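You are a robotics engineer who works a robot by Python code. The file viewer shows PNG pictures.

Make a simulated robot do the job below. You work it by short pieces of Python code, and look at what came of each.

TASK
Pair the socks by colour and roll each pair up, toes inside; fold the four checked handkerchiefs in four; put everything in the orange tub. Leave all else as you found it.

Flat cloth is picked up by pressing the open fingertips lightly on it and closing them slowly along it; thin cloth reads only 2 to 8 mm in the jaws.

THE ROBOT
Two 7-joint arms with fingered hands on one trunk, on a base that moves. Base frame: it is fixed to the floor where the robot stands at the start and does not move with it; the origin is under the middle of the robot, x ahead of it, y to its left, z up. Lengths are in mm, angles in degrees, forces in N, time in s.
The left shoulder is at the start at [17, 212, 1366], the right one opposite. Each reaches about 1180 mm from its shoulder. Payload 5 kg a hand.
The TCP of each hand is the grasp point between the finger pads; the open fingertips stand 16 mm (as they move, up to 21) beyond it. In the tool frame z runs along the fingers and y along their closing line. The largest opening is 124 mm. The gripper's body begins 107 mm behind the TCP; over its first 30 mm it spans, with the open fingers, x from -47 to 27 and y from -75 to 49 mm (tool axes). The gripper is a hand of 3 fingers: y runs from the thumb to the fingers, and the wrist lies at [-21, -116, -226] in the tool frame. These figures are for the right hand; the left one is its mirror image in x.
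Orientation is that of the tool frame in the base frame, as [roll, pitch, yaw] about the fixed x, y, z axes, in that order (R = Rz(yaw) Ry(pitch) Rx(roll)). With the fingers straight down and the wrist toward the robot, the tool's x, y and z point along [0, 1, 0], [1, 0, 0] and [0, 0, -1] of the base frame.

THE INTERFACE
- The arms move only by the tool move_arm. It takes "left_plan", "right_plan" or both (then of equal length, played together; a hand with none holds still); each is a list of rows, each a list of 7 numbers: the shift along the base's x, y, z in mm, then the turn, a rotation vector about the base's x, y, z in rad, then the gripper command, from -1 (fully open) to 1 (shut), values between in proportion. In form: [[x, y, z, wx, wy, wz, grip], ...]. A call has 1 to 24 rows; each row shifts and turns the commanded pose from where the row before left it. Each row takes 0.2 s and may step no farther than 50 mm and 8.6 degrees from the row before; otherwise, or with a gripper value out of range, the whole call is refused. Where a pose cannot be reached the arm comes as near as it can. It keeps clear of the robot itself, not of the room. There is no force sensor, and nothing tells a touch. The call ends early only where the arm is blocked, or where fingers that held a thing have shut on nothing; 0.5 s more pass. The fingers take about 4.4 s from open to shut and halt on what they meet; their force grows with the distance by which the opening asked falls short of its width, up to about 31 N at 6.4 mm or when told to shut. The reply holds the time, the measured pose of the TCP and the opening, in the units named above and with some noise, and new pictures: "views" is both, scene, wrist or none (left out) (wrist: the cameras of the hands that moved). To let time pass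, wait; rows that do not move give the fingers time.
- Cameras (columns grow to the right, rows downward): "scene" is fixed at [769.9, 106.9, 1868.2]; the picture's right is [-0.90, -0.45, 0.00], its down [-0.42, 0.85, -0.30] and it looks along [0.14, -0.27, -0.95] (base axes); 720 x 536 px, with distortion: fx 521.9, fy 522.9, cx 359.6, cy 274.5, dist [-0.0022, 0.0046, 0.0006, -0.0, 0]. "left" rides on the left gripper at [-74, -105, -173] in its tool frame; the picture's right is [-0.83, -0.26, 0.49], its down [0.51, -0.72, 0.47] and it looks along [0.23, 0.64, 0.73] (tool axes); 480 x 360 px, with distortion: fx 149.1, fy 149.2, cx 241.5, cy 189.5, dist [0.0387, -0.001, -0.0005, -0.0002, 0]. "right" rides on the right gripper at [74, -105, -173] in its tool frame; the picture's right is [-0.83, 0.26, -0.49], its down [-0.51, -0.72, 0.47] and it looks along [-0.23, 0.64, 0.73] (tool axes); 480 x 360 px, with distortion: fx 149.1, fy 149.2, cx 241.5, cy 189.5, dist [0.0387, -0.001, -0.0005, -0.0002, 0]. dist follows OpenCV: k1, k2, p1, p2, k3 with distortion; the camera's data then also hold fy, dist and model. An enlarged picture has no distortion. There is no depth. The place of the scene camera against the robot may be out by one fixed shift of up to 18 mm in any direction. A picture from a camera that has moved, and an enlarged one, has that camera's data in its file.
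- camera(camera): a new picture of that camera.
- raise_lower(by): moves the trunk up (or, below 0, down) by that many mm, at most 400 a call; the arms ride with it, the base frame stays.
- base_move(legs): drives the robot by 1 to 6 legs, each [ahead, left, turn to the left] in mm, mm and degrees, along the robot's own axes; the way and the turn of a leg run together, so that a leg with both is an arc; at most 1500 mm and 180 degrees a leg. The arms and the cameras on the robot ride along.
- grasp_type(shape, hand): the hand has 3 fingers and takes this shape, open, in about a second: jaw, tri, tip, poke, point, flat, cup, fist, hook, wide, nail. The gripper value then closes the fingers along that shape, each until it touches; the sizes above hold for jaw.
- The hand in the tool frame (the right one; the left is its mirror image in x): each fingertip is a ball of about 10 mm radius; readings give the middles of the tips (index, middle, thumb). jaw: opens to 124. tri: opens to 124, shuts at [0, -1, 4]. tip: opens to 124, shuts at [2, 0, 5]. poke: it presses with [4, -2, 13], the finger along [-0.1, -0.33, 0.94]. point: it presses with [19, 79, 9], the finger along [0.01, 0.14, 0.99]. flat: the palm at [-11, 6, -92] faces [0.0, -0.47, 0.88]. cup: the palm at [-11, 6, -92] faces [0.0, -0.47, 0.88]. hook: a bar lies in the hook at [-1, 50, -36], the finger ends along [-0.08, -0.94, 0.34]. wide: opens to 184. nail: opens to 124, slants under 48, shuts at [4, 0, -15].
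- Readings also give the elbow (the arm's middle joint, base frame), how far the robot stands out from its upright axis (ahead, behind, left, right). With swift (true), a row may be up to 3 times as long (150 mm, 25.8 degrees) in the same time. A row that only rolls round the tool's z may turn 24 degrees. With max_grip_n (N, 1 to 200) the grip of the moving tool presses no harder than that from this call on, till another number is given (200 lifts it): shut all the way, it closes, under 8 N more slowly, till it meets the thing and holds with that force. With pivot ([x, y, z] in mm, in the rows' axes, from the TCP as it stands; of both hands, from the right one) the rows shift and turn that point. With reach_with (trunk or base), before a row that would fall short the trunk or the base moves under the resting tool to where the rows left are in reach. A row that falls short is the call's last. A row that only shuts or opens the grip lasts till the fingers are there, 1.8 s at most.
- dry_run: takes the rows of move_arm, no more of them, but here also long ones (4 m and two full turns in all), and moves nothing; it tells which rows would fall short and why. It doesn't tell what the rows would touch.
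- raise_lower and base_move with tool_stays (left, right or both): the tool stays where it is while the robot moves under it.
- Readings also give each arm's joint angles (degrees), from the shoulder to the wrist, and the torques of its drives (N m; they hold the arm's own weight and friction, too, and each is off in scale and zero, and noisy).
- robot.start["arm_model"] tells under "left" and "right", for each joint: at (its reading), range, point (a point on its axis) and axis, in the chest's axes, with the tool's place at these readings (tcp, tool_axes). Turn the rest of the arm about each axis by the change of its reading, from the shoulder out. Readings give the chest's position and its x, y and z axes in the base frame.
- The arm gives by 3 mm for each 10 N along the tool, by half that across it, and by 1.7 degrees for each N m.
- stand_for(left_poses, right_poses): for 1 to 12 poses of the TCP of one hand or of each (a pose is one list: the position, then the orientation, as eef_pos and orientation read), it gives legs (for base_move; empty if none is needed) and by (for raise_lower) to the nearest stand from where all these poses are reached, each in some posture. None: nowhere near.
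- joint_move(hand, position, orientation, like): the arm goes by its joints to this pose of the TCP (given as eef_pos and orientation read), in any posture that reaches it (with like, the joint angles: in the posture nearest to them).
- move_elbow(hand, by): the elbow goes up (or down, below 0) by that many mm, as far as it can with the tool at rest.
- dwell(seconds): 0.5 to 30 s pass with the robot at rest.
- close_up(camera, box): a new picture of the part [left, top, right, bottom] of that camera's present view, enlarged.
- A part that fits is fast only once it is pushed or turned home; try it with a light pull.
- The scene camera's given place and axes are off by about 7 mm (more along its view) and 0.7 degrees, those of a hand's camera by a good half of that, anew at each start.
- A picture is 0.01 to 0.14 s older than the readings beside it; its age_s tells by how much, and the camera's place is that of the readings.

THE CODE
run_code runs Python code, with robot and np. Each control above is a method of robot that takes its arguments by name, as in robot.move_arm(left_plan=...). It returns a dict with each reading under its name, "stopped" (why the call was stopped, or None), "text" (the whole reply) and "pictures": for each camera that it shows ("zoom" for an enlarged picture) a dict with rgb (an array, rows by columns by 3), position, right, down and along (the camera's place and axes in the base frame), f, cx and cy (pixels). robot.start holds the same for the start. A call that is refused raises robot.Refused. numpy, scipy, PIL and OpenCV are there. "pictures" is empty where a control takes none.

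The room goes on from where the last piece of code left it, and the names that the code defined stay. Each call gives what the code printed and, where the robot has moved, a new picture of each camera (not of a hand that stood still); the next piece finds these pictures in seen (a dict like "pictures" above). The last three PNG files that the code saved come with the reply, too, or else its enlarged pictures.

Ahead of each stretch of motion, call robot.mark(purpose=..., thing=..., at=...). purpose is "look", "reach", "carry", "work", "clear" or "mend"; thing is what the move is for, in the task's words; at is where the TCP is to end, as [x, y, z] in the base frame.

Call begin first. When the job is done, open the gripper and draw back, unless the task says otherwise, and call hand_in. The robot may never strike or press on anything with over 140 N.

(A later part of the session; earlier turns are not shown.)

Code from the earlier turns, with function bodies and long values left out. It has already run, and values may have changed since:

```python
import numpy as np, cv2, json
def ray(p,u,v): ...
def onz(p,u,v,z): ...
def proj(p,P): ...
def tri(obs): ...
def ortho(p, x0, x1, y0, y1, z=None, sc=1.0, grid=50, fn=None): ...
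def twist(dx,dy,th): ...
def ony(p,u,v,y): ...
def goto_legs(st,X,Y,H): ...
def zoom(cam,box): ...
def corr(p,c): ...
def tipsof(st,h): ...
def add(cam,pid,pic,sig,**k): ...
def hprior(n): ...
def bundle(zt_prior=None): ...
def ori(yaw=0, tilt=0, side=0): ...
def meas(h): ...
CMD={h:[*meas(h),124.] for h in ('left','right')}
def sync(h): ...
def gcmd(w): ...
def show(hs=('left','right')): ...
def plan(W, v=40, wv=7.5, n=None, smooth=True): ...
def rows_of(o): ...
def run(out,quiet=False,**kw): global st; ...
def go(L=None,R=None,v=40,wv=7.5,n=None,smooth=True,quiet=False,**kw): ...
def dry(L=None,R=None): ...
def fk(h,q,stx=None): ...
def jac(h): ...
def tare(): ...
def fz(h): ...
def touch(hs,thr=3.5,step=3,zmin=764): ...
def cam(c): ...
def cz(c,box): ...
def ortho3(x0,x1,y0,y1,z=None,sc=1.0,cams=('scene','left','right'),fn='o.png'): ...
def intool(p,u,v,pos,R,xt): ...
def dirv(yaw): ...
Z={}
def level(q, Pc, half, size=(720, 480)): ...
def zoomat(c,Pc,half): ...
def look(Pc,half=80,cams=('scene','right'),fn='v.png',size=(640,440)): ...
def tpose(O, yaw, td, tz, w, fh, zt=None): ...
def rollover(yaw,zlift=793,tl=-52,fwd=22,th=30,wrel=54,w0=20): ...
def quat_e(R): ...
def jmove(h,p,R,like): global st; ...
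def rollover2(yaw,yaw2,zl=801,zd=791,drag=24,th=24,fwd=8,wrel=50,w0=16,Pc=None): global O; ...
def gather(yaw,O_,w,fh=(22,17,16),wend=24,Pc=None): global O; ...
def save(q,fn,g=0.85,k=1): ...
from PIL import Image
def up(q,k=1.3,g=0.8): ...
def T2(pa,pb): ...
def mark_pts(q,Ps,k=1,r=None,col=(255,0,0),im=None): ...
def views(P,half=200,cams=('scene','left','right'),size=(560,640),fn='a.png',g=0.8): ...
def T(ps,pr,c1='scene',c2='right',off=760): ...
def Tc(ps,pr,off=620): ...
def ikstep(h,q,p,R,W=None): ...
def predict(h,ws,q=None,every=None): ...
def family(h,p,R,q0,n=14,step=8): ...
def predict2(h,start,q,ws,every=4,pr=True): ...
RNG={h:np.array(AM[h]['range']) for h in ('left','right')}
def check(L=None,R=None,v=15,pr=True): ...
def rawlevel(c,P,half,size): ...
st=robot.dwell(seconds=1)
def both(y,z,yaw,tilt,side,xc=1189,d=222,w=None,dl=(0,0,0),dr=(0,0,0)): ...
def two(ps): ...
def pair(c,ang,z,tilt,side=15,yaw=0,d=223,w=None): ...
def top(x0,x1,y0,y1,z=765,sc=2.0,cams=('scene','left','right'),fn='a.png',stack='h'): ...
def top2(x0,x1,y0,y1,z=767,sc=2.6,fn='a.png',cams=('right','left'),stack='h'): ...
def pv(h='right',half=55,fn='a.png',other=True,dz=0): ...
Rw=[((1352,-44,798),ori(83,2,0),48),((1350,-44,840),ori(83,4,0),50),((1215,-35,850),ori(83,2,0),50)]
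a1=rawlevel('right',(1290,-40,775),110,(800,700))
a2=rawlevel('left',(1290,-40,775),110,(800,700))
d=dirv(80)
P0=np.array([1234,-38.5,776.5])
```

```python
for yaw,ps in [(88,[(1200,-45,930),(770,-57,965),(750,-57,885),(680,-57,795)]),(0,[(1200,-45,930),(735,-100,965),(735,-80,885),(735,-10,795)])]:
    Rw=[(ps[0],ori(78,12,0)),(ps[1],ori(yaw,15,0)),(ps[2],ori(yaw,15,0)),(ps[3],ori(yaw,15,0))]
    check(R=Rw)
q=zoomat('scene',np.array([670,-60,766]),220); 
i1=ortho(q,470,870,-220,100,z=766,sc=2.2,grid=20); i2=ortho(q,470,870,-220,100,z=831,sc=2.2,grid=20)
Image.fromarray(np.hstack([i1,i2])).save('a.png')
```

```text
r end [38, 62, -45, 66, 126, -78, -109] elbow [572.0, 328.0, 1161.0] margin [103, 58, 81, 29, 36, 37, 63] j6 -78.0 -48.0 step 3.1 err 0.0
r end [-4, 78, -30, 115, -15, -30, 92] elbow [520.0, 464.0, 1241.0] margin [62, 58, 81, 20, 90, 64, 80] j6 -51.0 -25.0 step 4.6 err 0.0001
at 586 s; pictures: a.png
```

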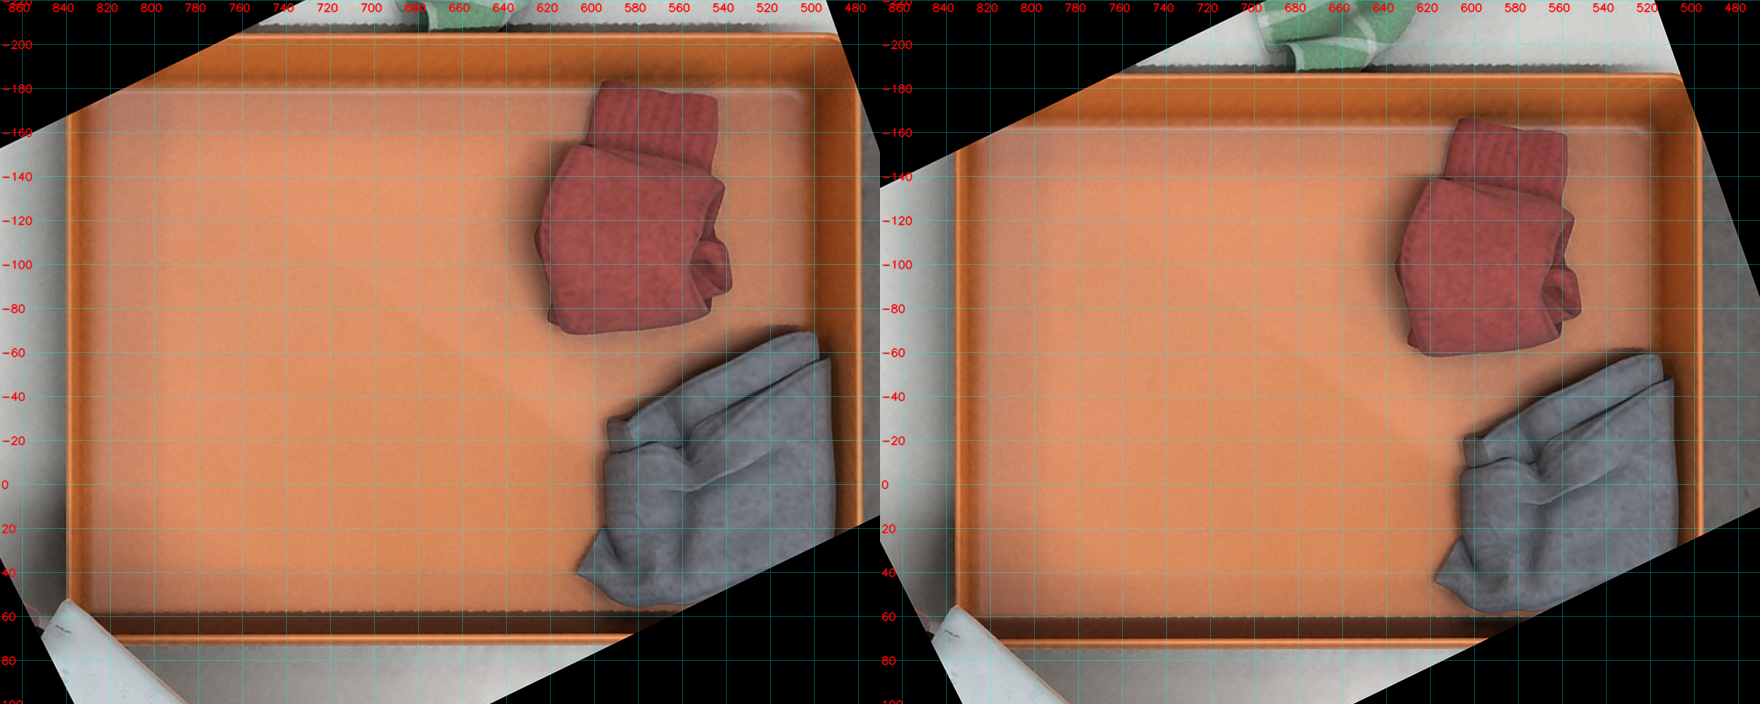

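```python
Rw=[((1235,-42,925),ori(82,14,0)),((1050,-38,975),ori(86,18,0)),((765,-34,968),ori(90,20,0))]
check(R=Rw)
go(R=Rw,v=[18,30,30])
views((780,-34,890),120,cams=('scene','right','left'))
```

```text
r end [36, 74, -39, 91, 134, -74, -94] elbow [529.0, 373.0, 1242.0] margin [102, 58, 81, 29, 30, 41, 78] j6 -74.0 -48.0 step 2.8 err 0.0
r t 595.6 p [764.8, -34.1, 967.4] err [-0.2, -0.1, -0.6] rot [-0.3, -0.2, 0.1] w 0.2 low 953.2 tq [21.99, 31.48, 18.14, 3.58, 1.81, -0.1] q [36, 74, -40, 91, 134, -74, -95]
at 597 s; pictures: scene, right, a.png
```

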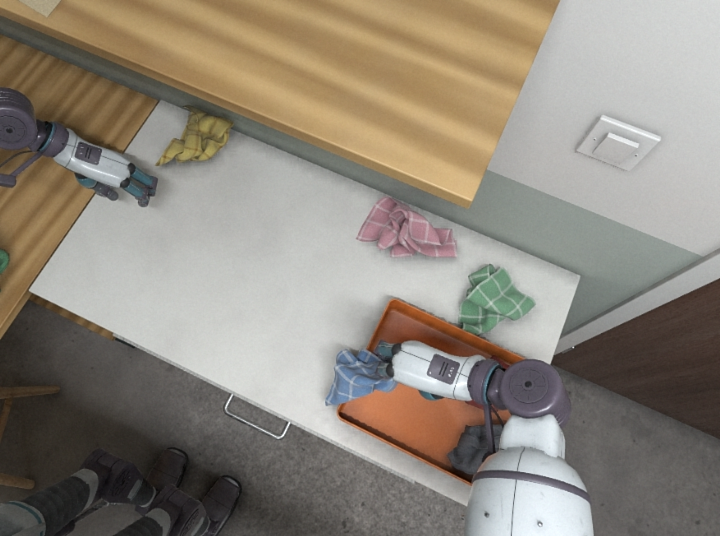

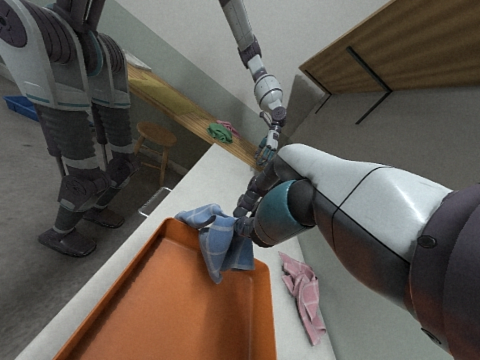

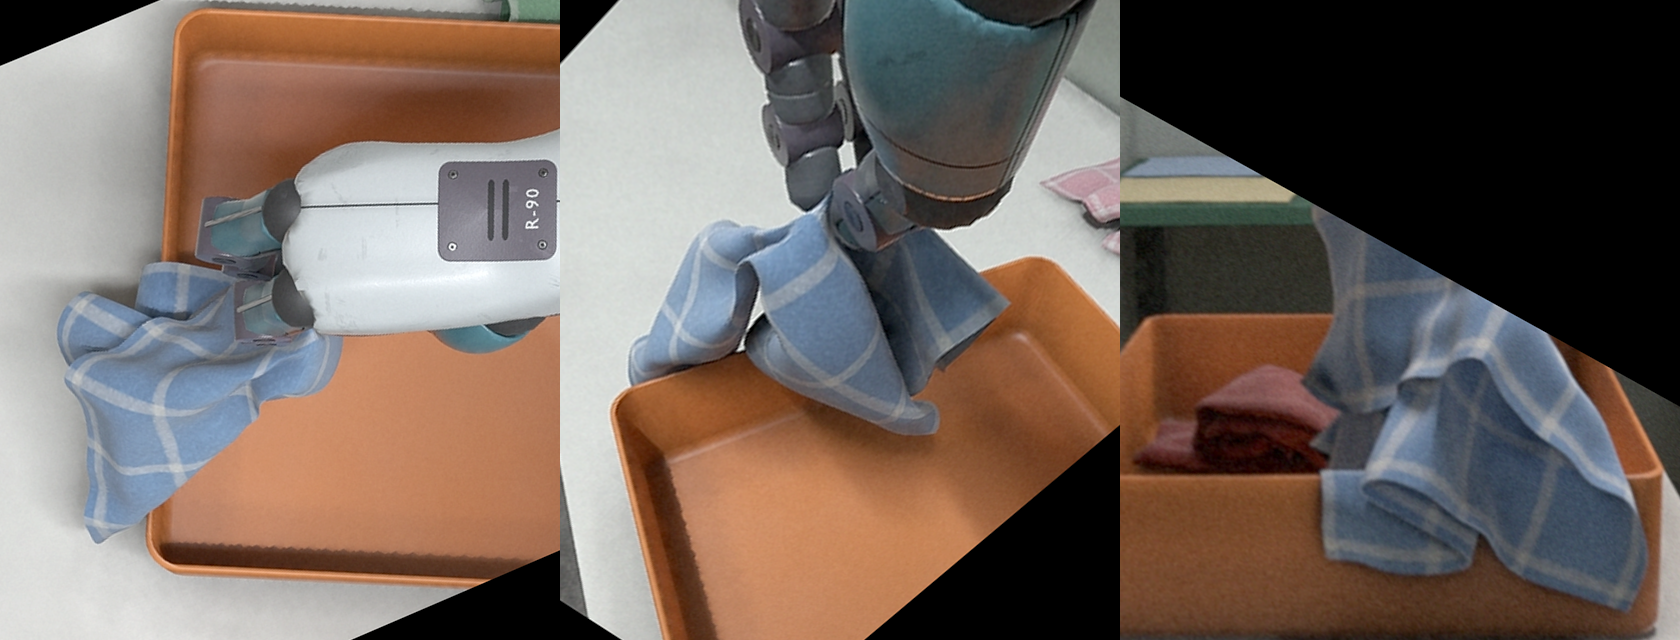

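```python
robot.mark(purpose='mend',thing='blue handkerchief, take it back to fold again',at=[1130,-110,1060])
Rw=[((830,-45,1050),ori(88,20,0)),((1130,-110,1060),ori(85,20,0))]
Lw=[((1400,-125,870),ori(-55,0,10),44),((1330,-110,880),ori(-15,0,30),44)]
check(L=Lw,R=Rw)
go(L=Lw,R=Rw,v=[20,28])
st=robot.dwell(seconds=1.5)
views((1140,-110,930),130)
```

```text
l end [67, 60, -88, 110, 56, -26, 55] elbow [1802.0, 239.0, 1219.0] margin [93, 81, 52, 34, 65, 76, 117] j6 -39.0 -24.0 step 4.6 err 0.0
r end [58, 49, -52, 108, 103, -57, -45] elbow [642.0, 201.0, 1159.0] margin [102, 71, 95, 35, 30, 41, 78] j6 -74.0 -57.0 step 1.9 err 0.0
dist 269.0 671.0 269.0
l t 601.5 p [1333.0, -111.4, 878.9] err [3.0, -1.4, -1.1] rot [0.0, -0.0, 0.1] w 44.6 low 856.9 tq [30.74, 11.57, 18.67, 4.66, -0.32, 1.51] q [68, 60, -88, 110, 56, -25, 55]
r t 601.5 p [1130.7, -110.6, 1058.9] err [0.7, -0.6, -1.1] rot [0.0, 0.1, 0.2] w 0.2 low 1044.7 tq [32.0, 13.05, 17.47, 7.02, 1.36, 1.29] q [58, 49, -52, 108, 103, -57, -45]
at 605 s; pictures: scene, right, left, a.png
```

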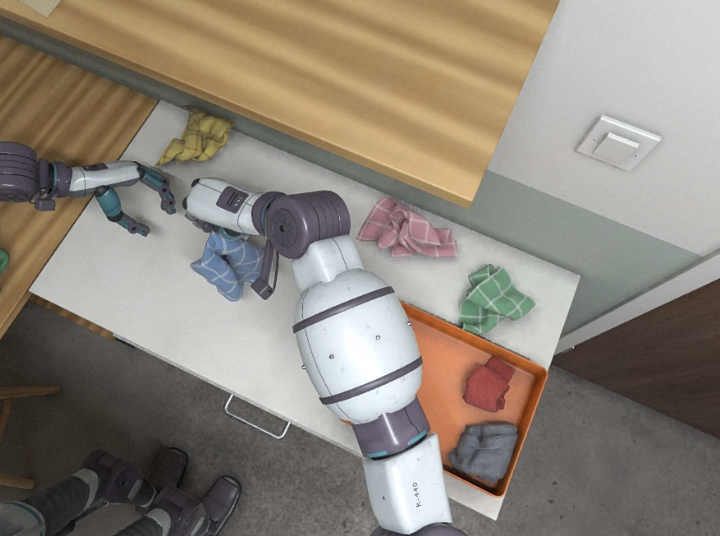

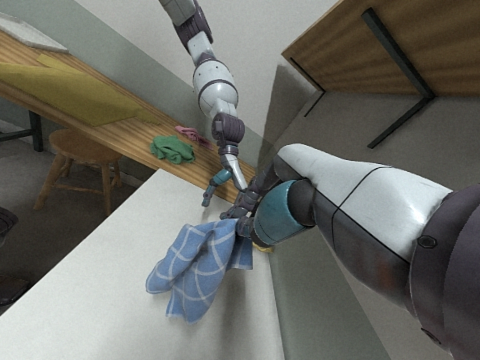

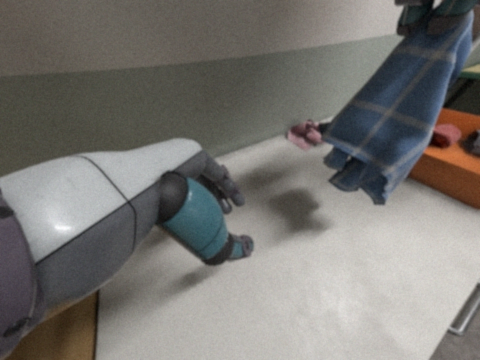

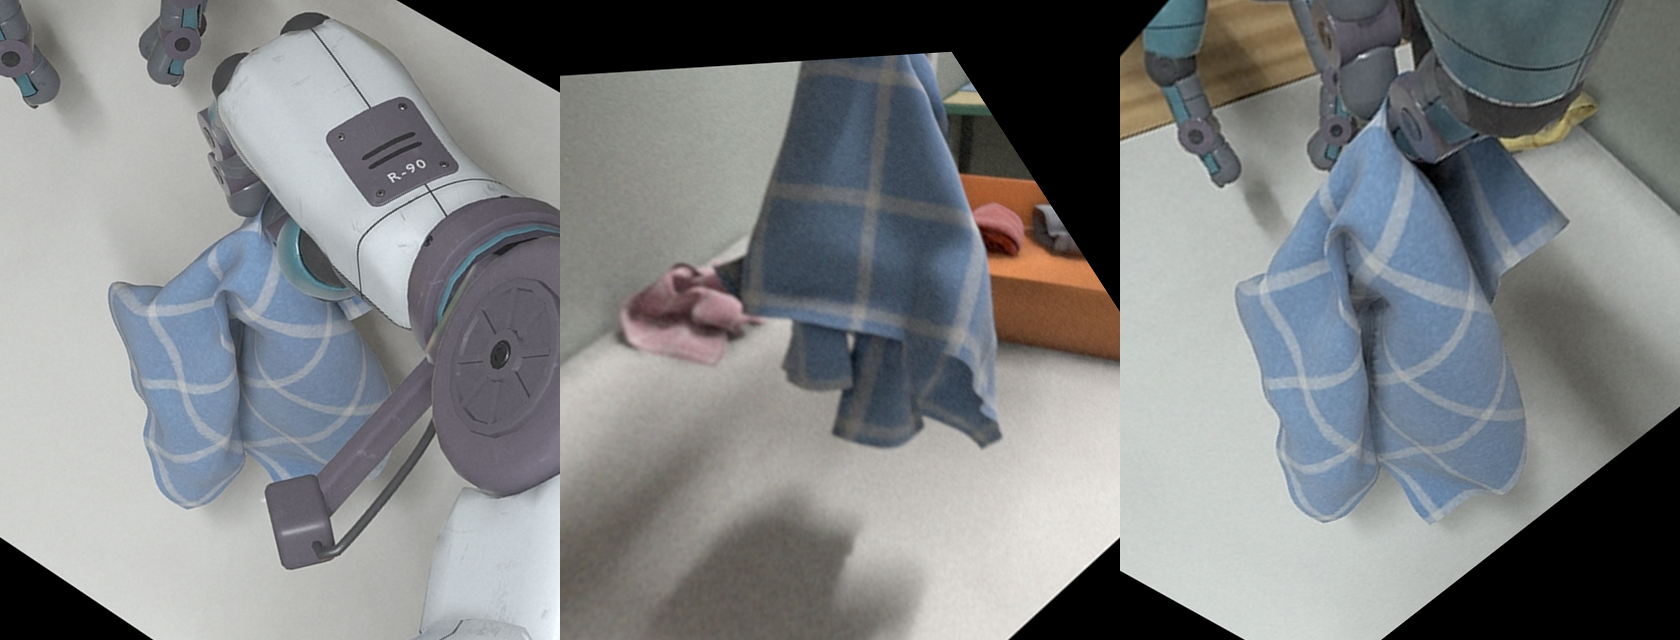

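```python
print(tri([(Z['left'],183,315),(Z['right'],448,225)]),tri([(Z['left'],158,268),(Z['right'],448,225)]))
L1=rawlevel('left',(1150,-150,930),75,(800,760)); R1=rawlevel('right',(1150,-160,930),75,(800,760))
Image.fromarray(np.hstack([up(L1,1,.6),up(R1,1,.7)])).save('a.png')
```

```text
(array([1136.2, -182.8,  934.3]), [np.float64(23.2), np.float64(23.2)]) (array([1132. , -187.6,  948.7]), [np.float64(10.8), np.float64(10.8)])
at 605 s; pictures: a.png
```

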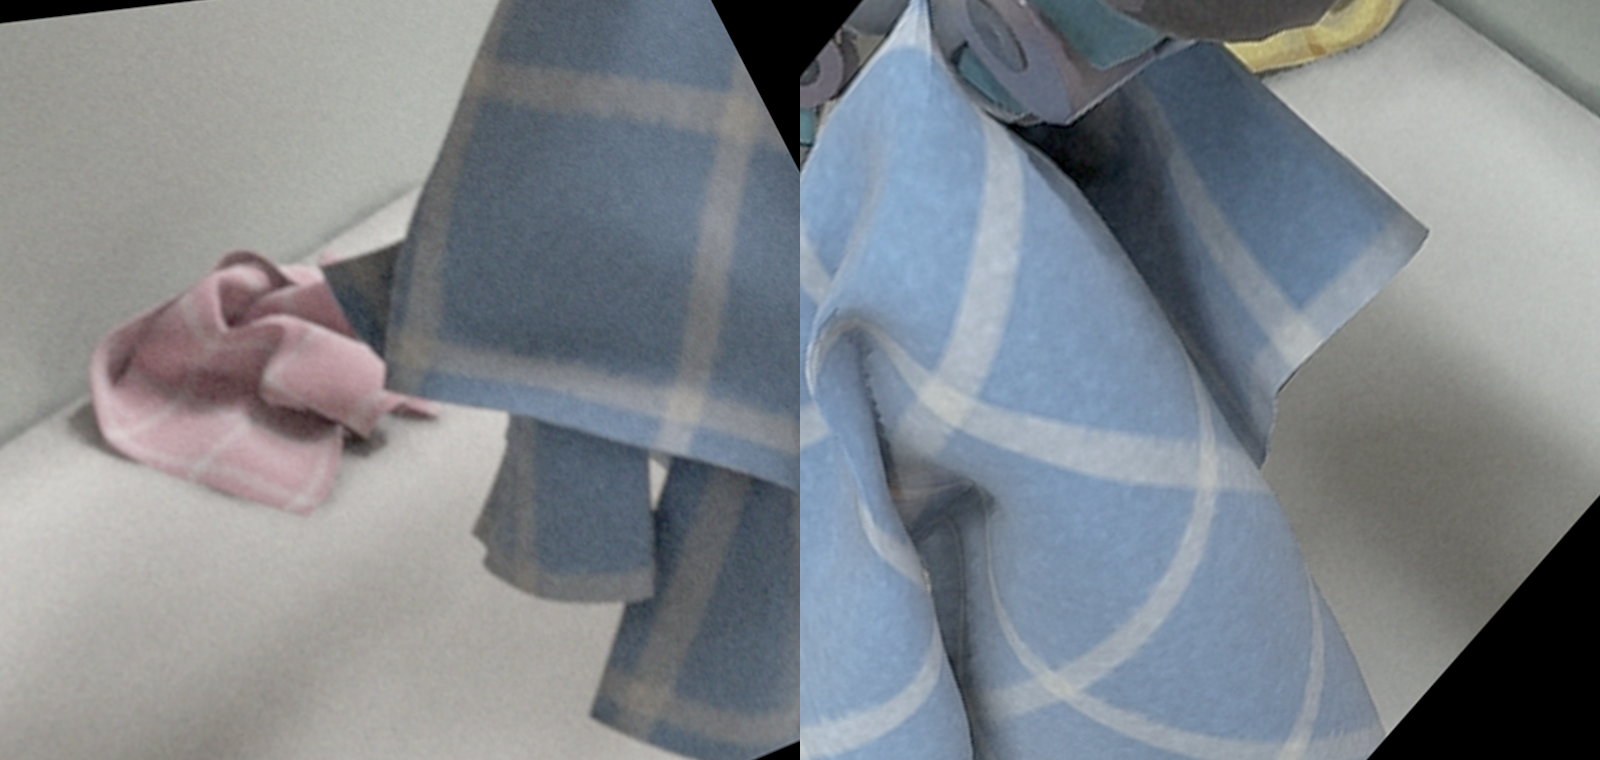

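```python
print('A',tri([(L1,322,265),(R1,628,230)]))
def pnp(q,pts,s=43.7):
    K=np.array([[q['f'],0,q['cx']],[0,q['f'],q['cy']],[0,0,1.]]); obj=np.array([[0,0,0],[s,0,0],[s,s,0],[0,s,0]],float)
    n,rv,tv,er=cv2.solvePnPGeneric(obj,np.array(pts,float),K,None,flags=cv2.SOLVEPNP_IPPE)
    Rc=np.stack([q['right'],q['down'],q['along']],1)
    for r,t,e in zip(rv,tv,er):
        Pw=(Rc@(cv2.Rodrigues(r)[0]@obj.T+t)).T+q['position']; print(Pw.round(),float(e[0].round(1)))
pnp(L1,[(430,352),(685,410),(735,120),(468,85)])
for z in (915,925,935,945): print(onz(L1,388,392,z).round())
```

```text
A (array([1131.8, -189.7,  948.7]), [np.float64(13.4), np.float64(13.4)])
[[1175. -130.  951.]
 [1174.  -86.  952.]
 [1160.  -87.  993.]
 [1162. -131.  993.]] 0.6
[[1191. -121.  959.]
 [1164.  -89.  948.]
 [1145.  -93.  987.]
 [1172. -125.  997.]] 6.8
[1130. -164.  915.]
[1147. -154.  925.]
[1164. -145.  935.]
[1180. -135.  945.]
at 605 s; pictures: none, as the robot has not moved
```

```python
RG=ori(-85,18,50)
Lw=[((1280,-190,940),ori(-55,10,40),34),((1185,-185,972),RG,30),((1173,-158,968),RG,30)]
check(L=Lw)
robot.mark(purpose='reach',thing='blue handkerchief, a corner',at=[1173,-120,960])
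go(L=Lw,v=[25,22,12])
L4=rawlevel('left',(1175,-130,955),55,(900,800))
im=mark_pts(L4,[(1175,-130,951),(1174,-86,952),(1162,-131,993)],1); im=mark_pts(L4,tipsof(st,'left'),1,9,(0,255,0),im)
R4=rawlevel('right',(1165,-140,960),75,(700,800))
Image.fromarray(np.hstack([im,up(R4,1)])).save('a.png'); print(tipsof(st,'left').round())
```

```text
l end [73, 20, -76, 52, 140, -89, -53] elbow [1535.0, 51.0, 1163.0] margin [93, 39, 51, 34, 24, 21, 116] j6 -94.0 -20.0 step 16.2 err 0.0001
l t 607.9 p [1175.8, -159.7, 967.8] err [2.8, -1.7, -0.2] rot [-0.0, -0.2, 0.3] w 31.9 low 948.8 tq [45.05, 0.87, 15.19, 5.1, 1.87, -0.62] q [72, 19, -72, 52, 136, -90, -52]
[[1152. -153.  978.]
 [1148. -168.  961.]
 [1200. -155.  959.]]
at 609 s; pictures: scene, left, a.png
```

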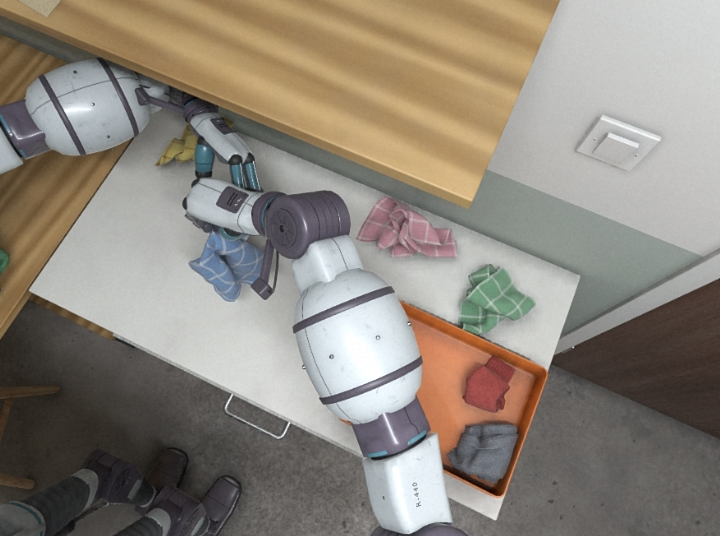

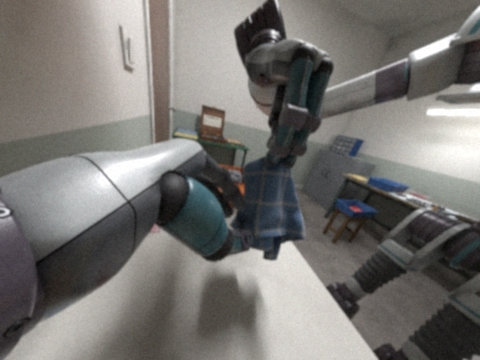

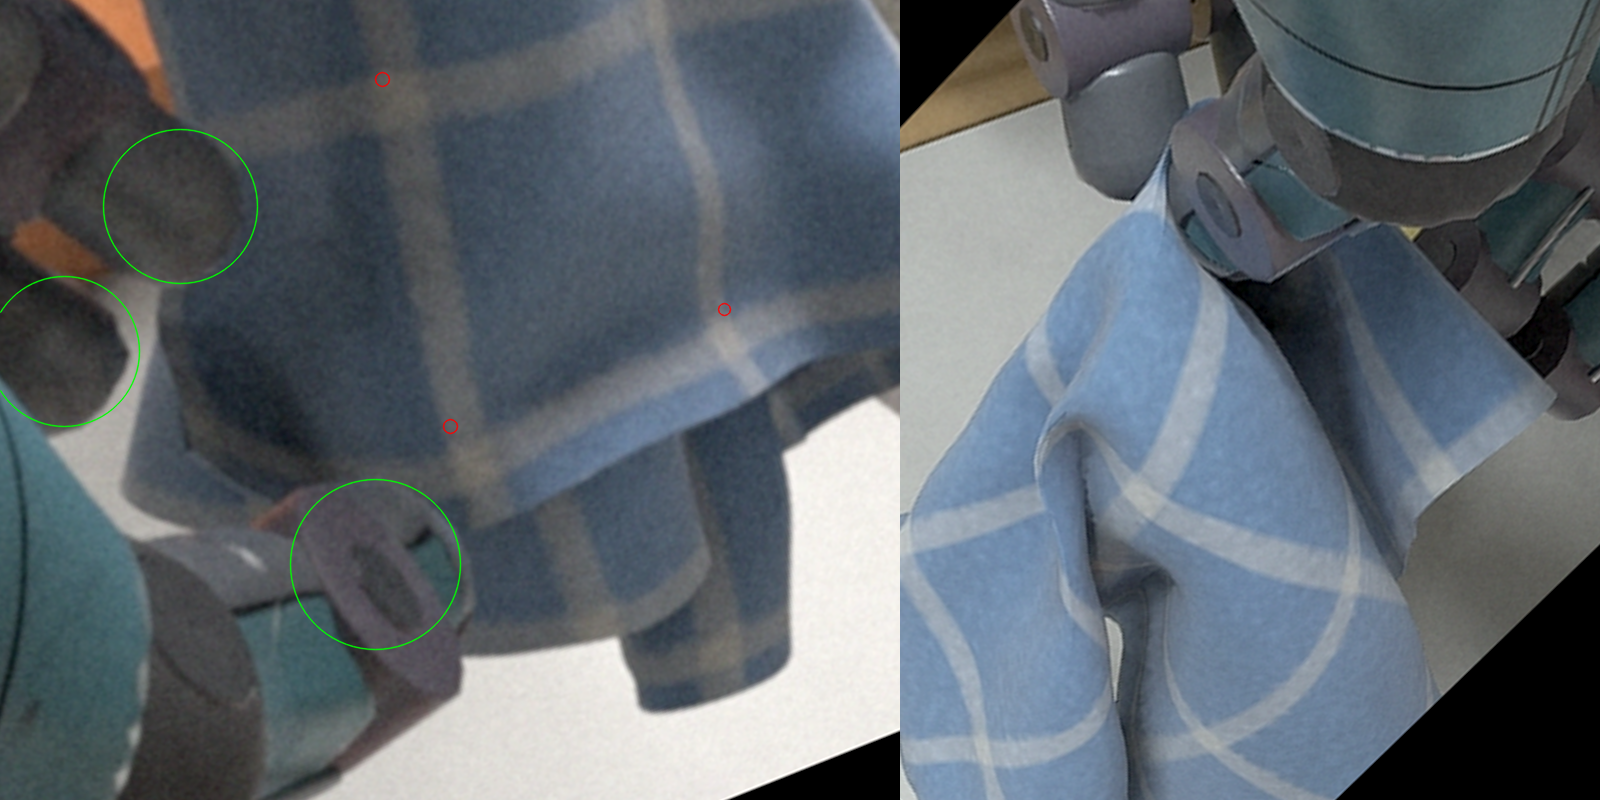

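```python
X0,res=tri([(L1,430,352),(L4,472,462)]); X1,r1=tri([(L1,468,85),(L4,395,100)]); print(X0,res,X1,r1,L4['position'])
def ondist(q,u,v,P,dist):
    o,d=ray(q,u,v); b=d@(np.array(P)-o); c=b*b-np.sum((np.array(P)-o)**2)+dist**2
    return [(o+d*(b+s_*np.sqrt(max(c,0)))).round(1) for s_ in (-1,1)]
print('D',ondist(L4,192,440,X0,43)); print('D1',ondist(L4,180,150,X1,43))
print('A',tri([(L4,125,495),(R4,655,397)]),tri([(L4,125,495),(L1,322,265)]),tri([(L4,190,448),(R4,655,397)]),tri([(L4,190,448),(L1,322,265)]))
```

```text
[1178.6 -129.3  950.5] [np.float64(2.4), np.float64(2.4)] [1163.6 -130.3  992.1] [np.float64(1.0), np.float64(1.0)] [1334.4 -231.  1094.8]
D [array([1183. , -167.6,  969.6]), array([1144. , -151.3,  937.4])]
D1 [array([1183.8, -166.1, 1004.6]), array([1127.9, -142.1,  971.2])]
A (array([1145.8, -183.2,  948.8]), [np.float64(21.0), np.float64(21.0)]) (array([1156. , -165.7,  948.2]), [np.float64(4.4), np.float64(4.4)]) (array([1144.5, -176.8,  953.6]), [np.float64(24.3), np.float64(24.3)]) (array([1163. , -159.5,  954.3]), [np.float64(1.8), np.float64(1.8)])
at 609 s; pictures: none, as the robot has not moved
```

```python
for RG2 in [ori(-80,-10,45),ori(-75,-15,40),ori(-70,-20,45),ori(-85,-5,40)]:
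    check(L=[((1172,-188,962),RG2,30),((1160,-148,957),RG2,30)])
    print(RG2.apply([[0,0,1],[0,1,0]]).round(2), (RG2.apply([[-21*-1,-116,-226],[-74,-105,-173],[0,49,-107],[0,60,-40]])+[1160,-148,957]).round())
```

```text
l end [80, 21, -84, 64, 123, -80, -27] elbow [1547.0, 36.0, 1206.0] margin [89, 40, 63, 48, 28, 25, 120] j6 -90.0 -80.0 step 4.5 err 0.0
[[-0.    0.72 -0.7 ]
 [-0.97 -0.17 -0.17]] [[1278. -305. 1120.]
 [1244. -204. 1147.]
 [1113. -233. 1023.]
 [1102. -187.  974.]]
l end [82, 23, -87, 70, 118, -75, -19] elbow [1564.0, 36.0, 1224.0] margin [87, 42, 60, 50, 28, 25, 120] j6 -90.0 -75.0 step 4.0 err 0.0
[[ 0.03  0.67 -0.74]
 [-0.93 -0.25 -0.26]] [[1270. -286. 1141.]
 [1227. -186. 1158.]
 [1112. -232. 1023.]
 [1103. -190.  971.]]
l end [82, 23, -88, 68, 120, -76, -12] elbow [1561.0, 35.0, 1224.0] margin [87, 42, 59, 50, 28, 25, 120] j6 -90.0 -76.0 step 4.0 err 0.0
[[-0.01  0.75 -0.66]
 [-0.88 -0.32 -0.34]] [[1276. -292. 1133.]
 [1221. -200. 1157.]
 [1118. -244. 1011.]
 [1108. -197.  963.]]
l end [79, 22, -83, 65, 122, -80, -34] elbow [1551.0, 38.0, 1204.0] margin [89, 41, 64, 48, 28, 25, 120] j6 -90.0 -80.0 step 4.4 err 0.0
[[ 0.01  0.65 -0.76]
 [-0.99 -0.09 -0.09]] [[1275. -300. 1126.]
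 [1253. -195. 1146.]
 [1110. -221. 1034.]
 [1100. -179.  982.]]
at 609 s; pictures: none, as the robot has not moved
```

```python
print('C',tri([(L1,592,715),(L4,642,708)]),'Cx',tri([(L1,662,692),(L4,725,665)]))
print('Bend',tri([(L1,652,595),(L4,705,580)]),'Bx',tri([(L1,525,580),(L4,590,620)]))
L6=rawlevel('left',(1140,-110,880),110,(900,900)); R6=rawlevel('right',(1130,-110,920),120,(800,900))
Image.fromarray(np.hstack([up(L6,1,.55),up(R6,1,.7)])).save('a.png')
```

```text
C (array([1177. ,  -97.7,  888.7]), [np.float64(2.0), np.float64(2.0)]) Cx (array([1180.3,  -85.9,  897.8]), [np.float64(4.6), np.float64(4.6)])
Bend (array([1178.2,  -89.6,  914.6]), [np.float64(4.5), np.float64(4.5)]) Bx (array([1179.2, -110.1,  914. ]), [np.float64(1.6), np.float64(1.6)])
at 609 s; pictures: a.png
```

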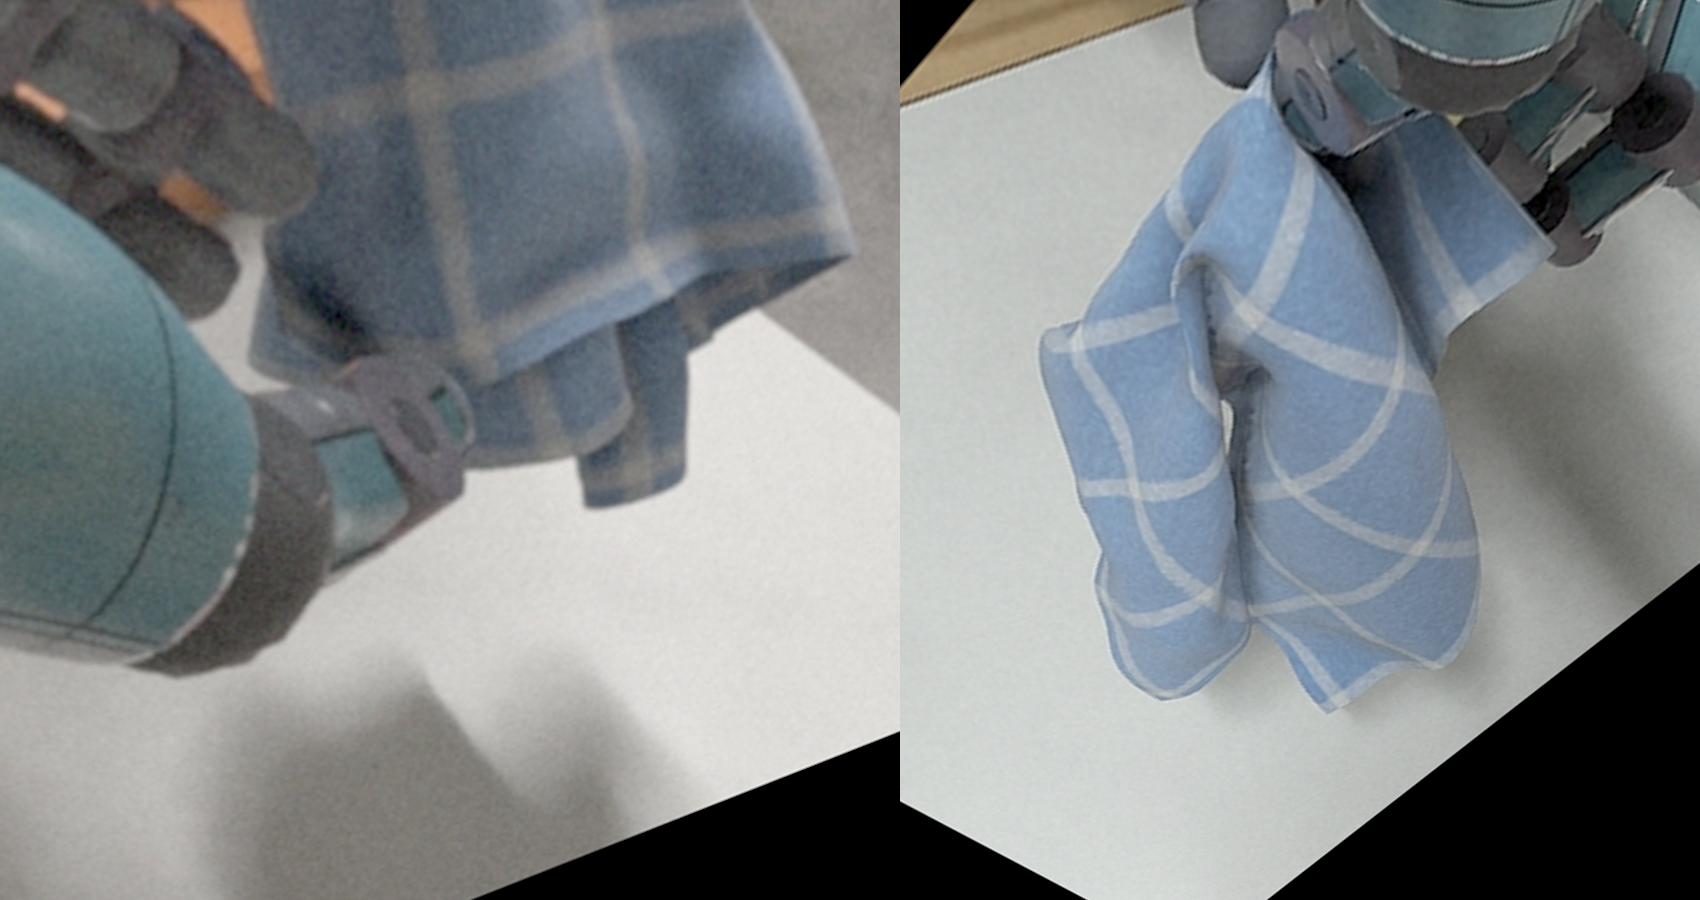

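```python
RG=ori(-90,5,45)
Lw=[((1168,-205,965),ori(-87,12,48),30),((1140,-235,965),RG,30)]
check(L=Lw)
go(L=Lw,v=16)
L7=rawlevel('left',(1140,-165,950),75,(850,800)); R7=rawlevel('right',(1130,-175,955),75,(850,800))
Tp=tipsof(st,'left'); print(Tp.round())
Image.fromarray(np.hstack([mark_pts(L7,Tp,1,9,(0,255,0)),mark_pts(R7,Tp,1,9,(0,255,0))])).save('a.png')
```

```text
l end [83, -7, -79, 3, 127, -106, -66] elbow [1312.0, 15.0, 1233.0] margin [87, 16, 68, 1, 28, 9, 106] j6 -106.0 -90.0 step 18.9 err 0.0139
!!  stopped in row 5 (left hand): the arm was blocked; the commanded pose is now the measured one {'stopped in row 5 (left hand)': 'the arm was blocked; the commanded pose is now the measured one'}
l t 610.1 p [1168.5, -211.7, 962.9] err [28.5, 23.3, -2.1] rot [2.6, 5.7, 2.4] w 31.9 low 942.5 tq [50.33, -0.3, 11.31, 2.98, 1.73, -0.57] q [78, 8, -75, 31, 130, -99, -56]
[[1144. -204.  970.]
 [1143. -219.  953.]
 [1194. -208.  957.]]
at 611 s; pictures: scene, left, a.png
```

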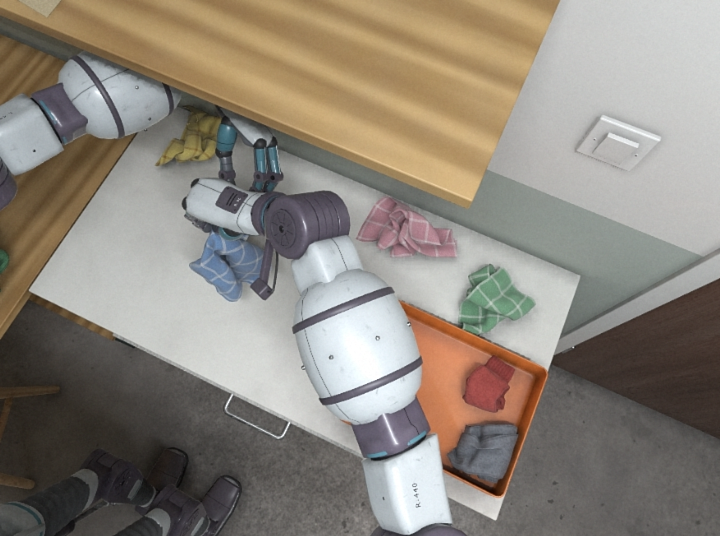

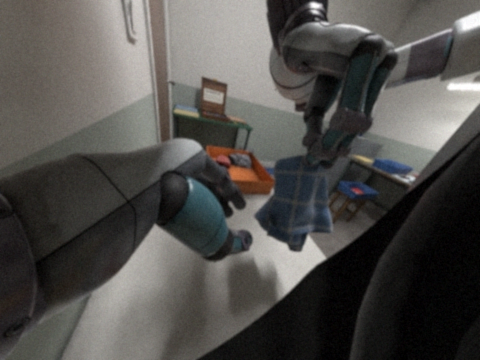

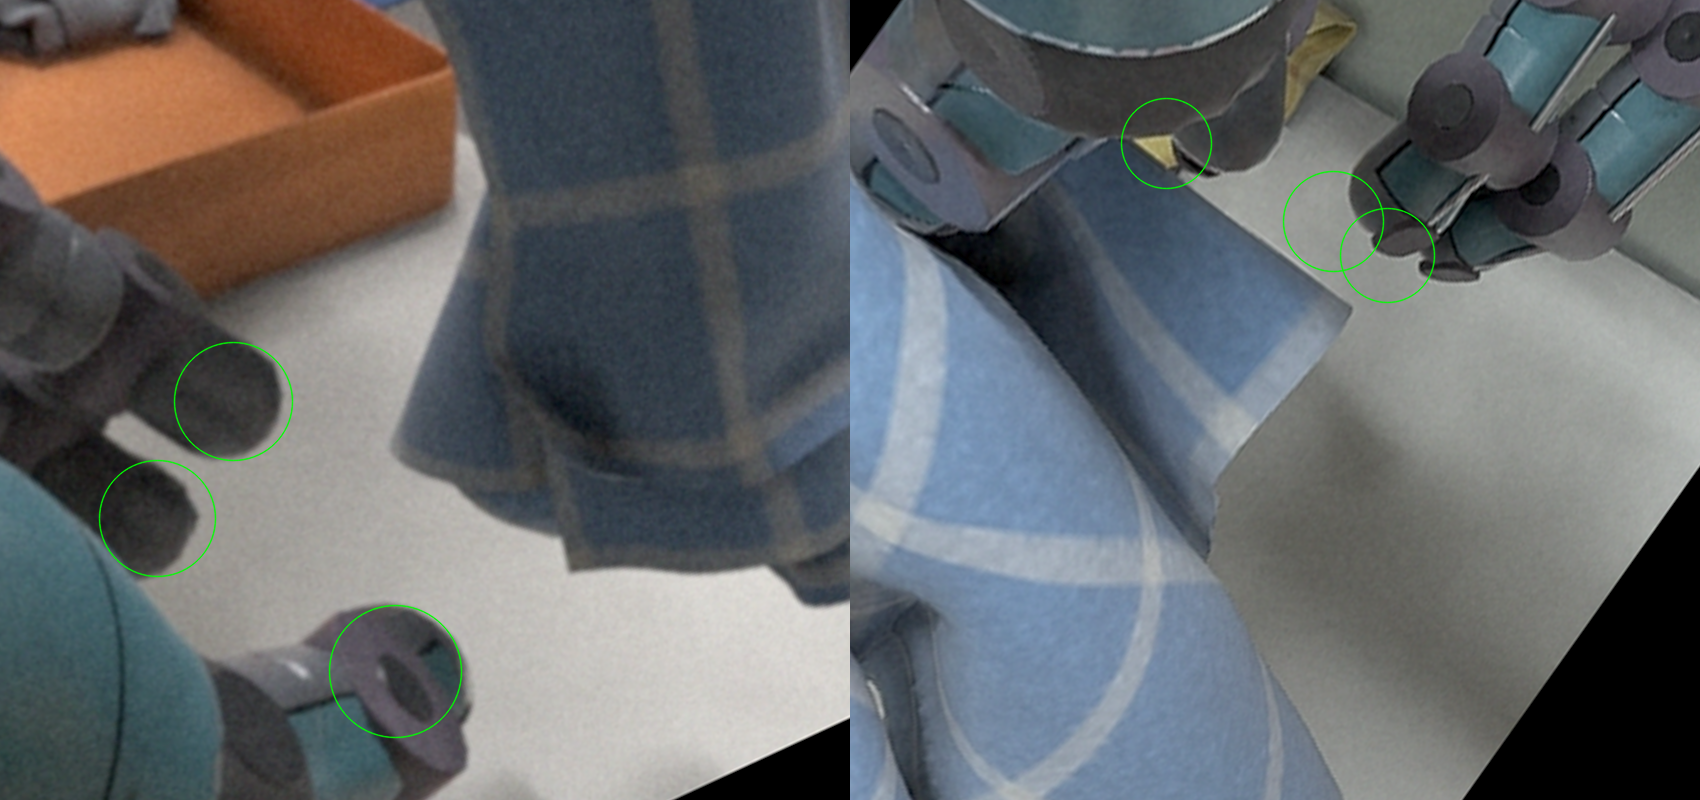

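```python
sync('left'); CMD['left'][2]=30
print('wrist now',fk('left',st['left_joint angles'])[3][5].round())
def body(h,P,R_,q):
    m=1 if h=='right' else -1; pts=fk(h,q)[3]
    B=[(pts[5],62),(pts[3],75),((pts[3]+pts[5])/2,85)]
    for p,r in [((74*m,-105,-173),25),((0,20,-110),42),((-10*m,-40,-130),45),((0,-70,-180),50)]: B.append((P+R_.apply(p),r))
    return B
def clear_of_room(B):
    c=1e9
    for p,r in B:
        c=min(c,p[1]+412-r)
        if p[1]<125+r and p[0]>470-r: c=min(c,p[2]-r-765)
        box=lambda lo,hi:np.linalg.norm(np.maximum(np.maximum(np.array(lo)-p,p-np.array(hi)),0))-r
        c=min(c,box((770,-420,1405),(2000,-110,1445)),box((494,-190,760),(838,74,832)),box((875,-420,1265),(905,-395,1410)),box((1415,-420,1265),(1445,-395,1410)))
    return c
def check(L=None,R=None,v=15,pr=True):
    W={h:w for h,w in (('left',L),('right',R)) if w}; o=plan(W,v,4); ok=True; BB={}
    for h in o:
        q=st[h+'_joint angles']; Q=[];E=0;C=1e9;BB[h]=[]
        for P,R_ in zip(o[h][0],o[h][1]):
            q,e=ikstep(h,q,P,R_); Q.append(q.copy()); E=max(E,e); B=body(h,P,R_,q); BB[h].append(B); C=min(C,clear_of_room(B)) if len(Q)>3 or len(o[h][0])<5 else C
        Q=np.array(Q); mg=np.minimum(Q-RNG[h][:,0],RNG[h][:,1]-Q).min(0); stp=np.abs(np.diff(Q,axis=0)).max()
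        good=mg.min()>3 and E<1e-3 and C>8 and stp<30; ok&=good
        if pr or not good: print(h[0],'OK ' if good else 'BAD','end',Q[-1].round().astype(int).tolist(),'margin',mg.round().astype(int).tolist(),'j6',Q[:,5].min().round(),Q[:,5].max().round(),'step',stp.round(1),'err',round(E,4),'room',round(C))
    N=len(next(iter(BB.values())))
    for h in ('left','right'):
        if h not in BB: BB[h]=[body(h,CMD[h][0],CMD[h][1],st[h+'_joint angles'])]*N
    dm=min(np.linalg.norm(p-p2)-r-r2 for B1,B2 in zip(BB['left'],BB['right']) for p,r in B1 for p2,r2 in B2)
    if pr or dm<5:
        s_='arms apart %d'%dm
        if len(o)==2: d=np.linalg.norm(o['left'][0]-o['right'][0],axis=1); s_+=' tcp dist %d..%d end %d'%(d.min(),d.max(),d[-1])
        print(s_)
    return ok and dm>5
def mv(L=None,R=None,pr=False,**kw):
    assert check(L=L,R=R,pr=pr),'path not clear'
    r_=go(L=L,R=R,**kw); assert r_,'stopped'
Lw=[((1270,-180,950),ori(-65,8,30),36),((1340,-120,900),ori(-50,3,15),44),((1365,-80,870),ori(-45,0,8),44)]
Rw=[((1135,-75,1058),ori(78,18,0)),((1135,-30,1045),ori(60,14,0)),((1135,-55,995),ori(45,10,0))]
print(check(L=Lw,R=Rw))
```

```text
wrist now [1315. -386. 1076.]
l OK  end [70, 60, -88, 111, 68, -36, 11] margin [92, 31, 59, 29, 34, 16, 116] j6 -99.0 -35.0 step 9.7 err 0.0001 room 11
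r OK  end [49, 52, -55, 129, 44, -57, 24] margin [112, 72, 92, 13, 61, 58, 127] j6 -57.0 -48.0 step 5.8 err 0.0 room 109
arms apart 149 tcp dist 145..269 end 262
True
at 611 s; pictures: none, as the robot has not moved
```

```python
robot.mark(purpose='mend',thing='blue handkerchief, trail it onto the table',at=[1135,-250,800])
Rw=[((1135,-75,1058),ori(82,18,0)),((1135,-35,1045),ori(78,14,0)),((1135,-60,995),ori(75,10,0))]
mv(L=Lw,R=Rw,v=25,quiet=True)
mv(R=[((1135,-180,870),ori(70,6,0)),((1135,-250,802),ori(65,4,0))],v=25)
top2(1000,1280,-290,20,sc=2.2,cams=('scene','right','left'))
```

```text
r t 617.7 p [1135.8, -251.3, 801.5] err [0.8, -1.3, -0.5] rot [0.2, 0.0, 0.3] w 0.4 low 788.1 tq [38.28, 8.49, 15.72, 9.59, 0.87, 1.16] q [58, 32, -63, 77, 79, -48, -37]
at 618 s; pictures: scene, right, left, a.png
```

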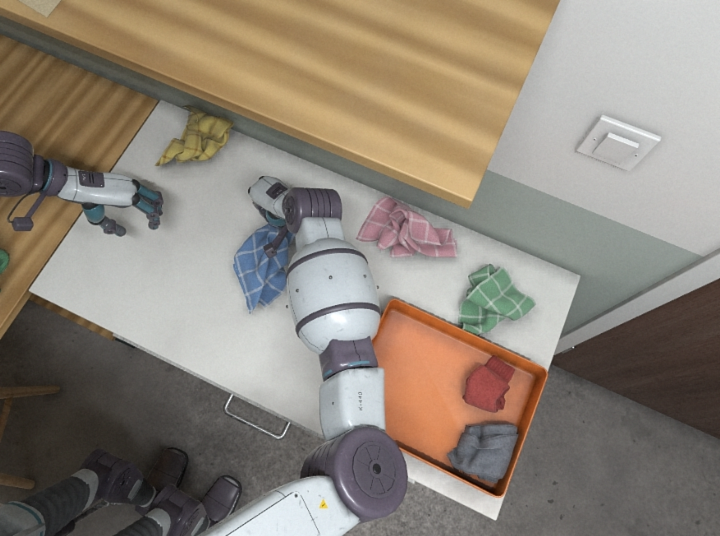

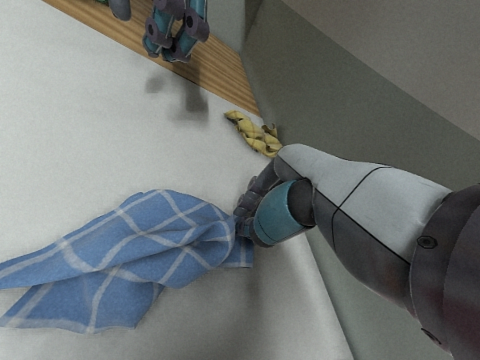

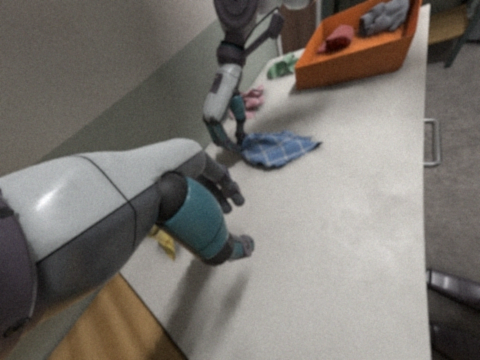

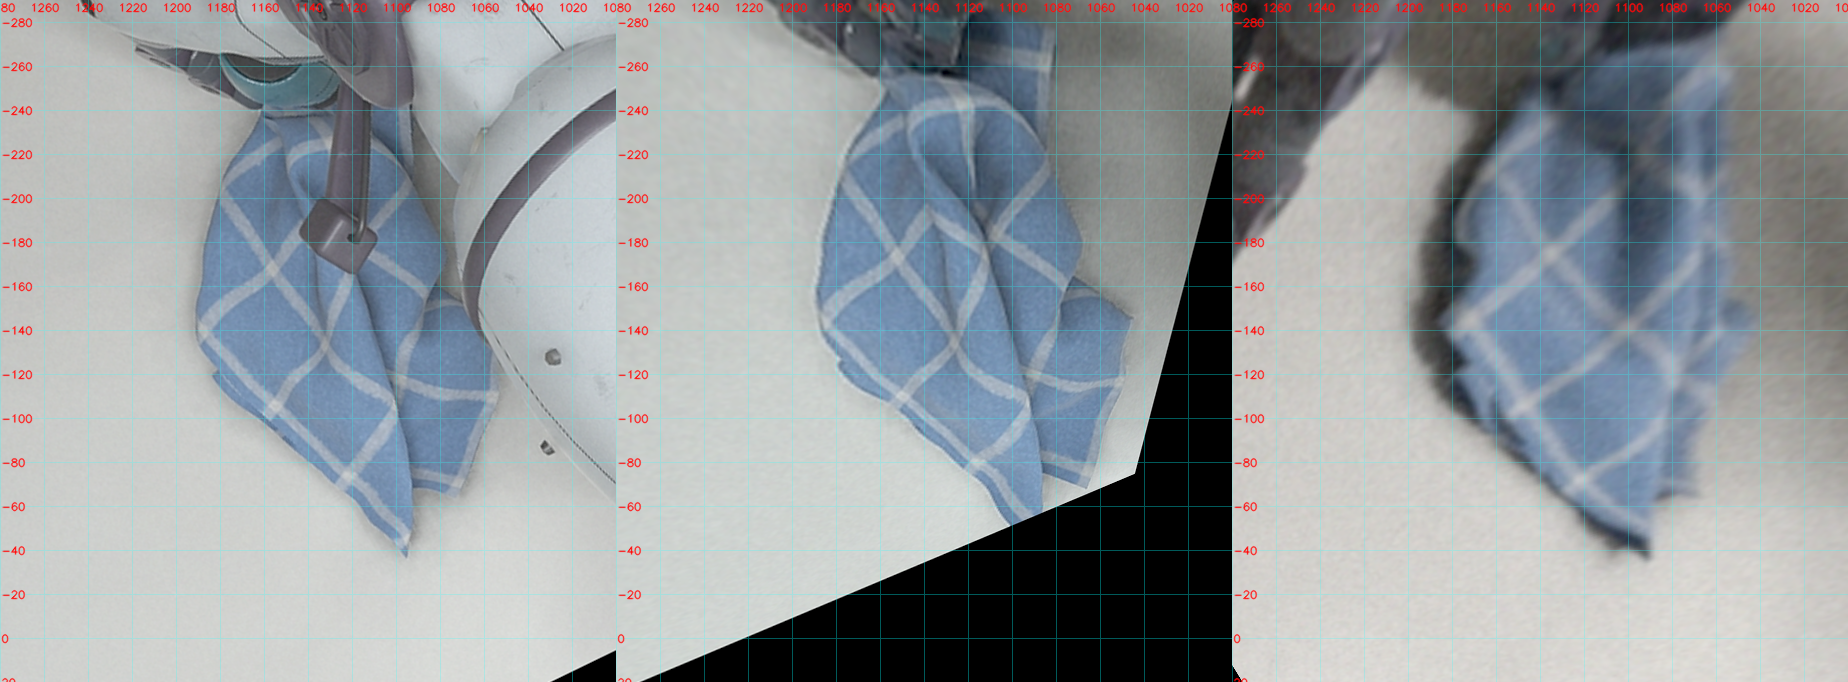

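```python
robot.mark(purpose='reach',thing='blue handkerchief, two corners',at=[1080,-85,777])
mv(R=[((1135,-251,806),None,24),((1120,-235,860),ori(55,4,0),36),((985,-90,870),ori(25,4,0),40)],n=[5,3,5],v=32,quiet=True)
q=zoomat('scene',np.array([1120,-130,770]),130); i1=ortho(q,1020,1210,-200,-20,z=767,sc=4.5,grid=20)
a1=rawlevel('right',(1100,-80,770),75,(800,810))
Image.fromarray(np.hstack([(255*(i1/255.)**.8).astype(np.uint8),up(a1,1,.75)])).save('a.png')
```

```text
at 622 s; pictures: scene, right, a.png
```

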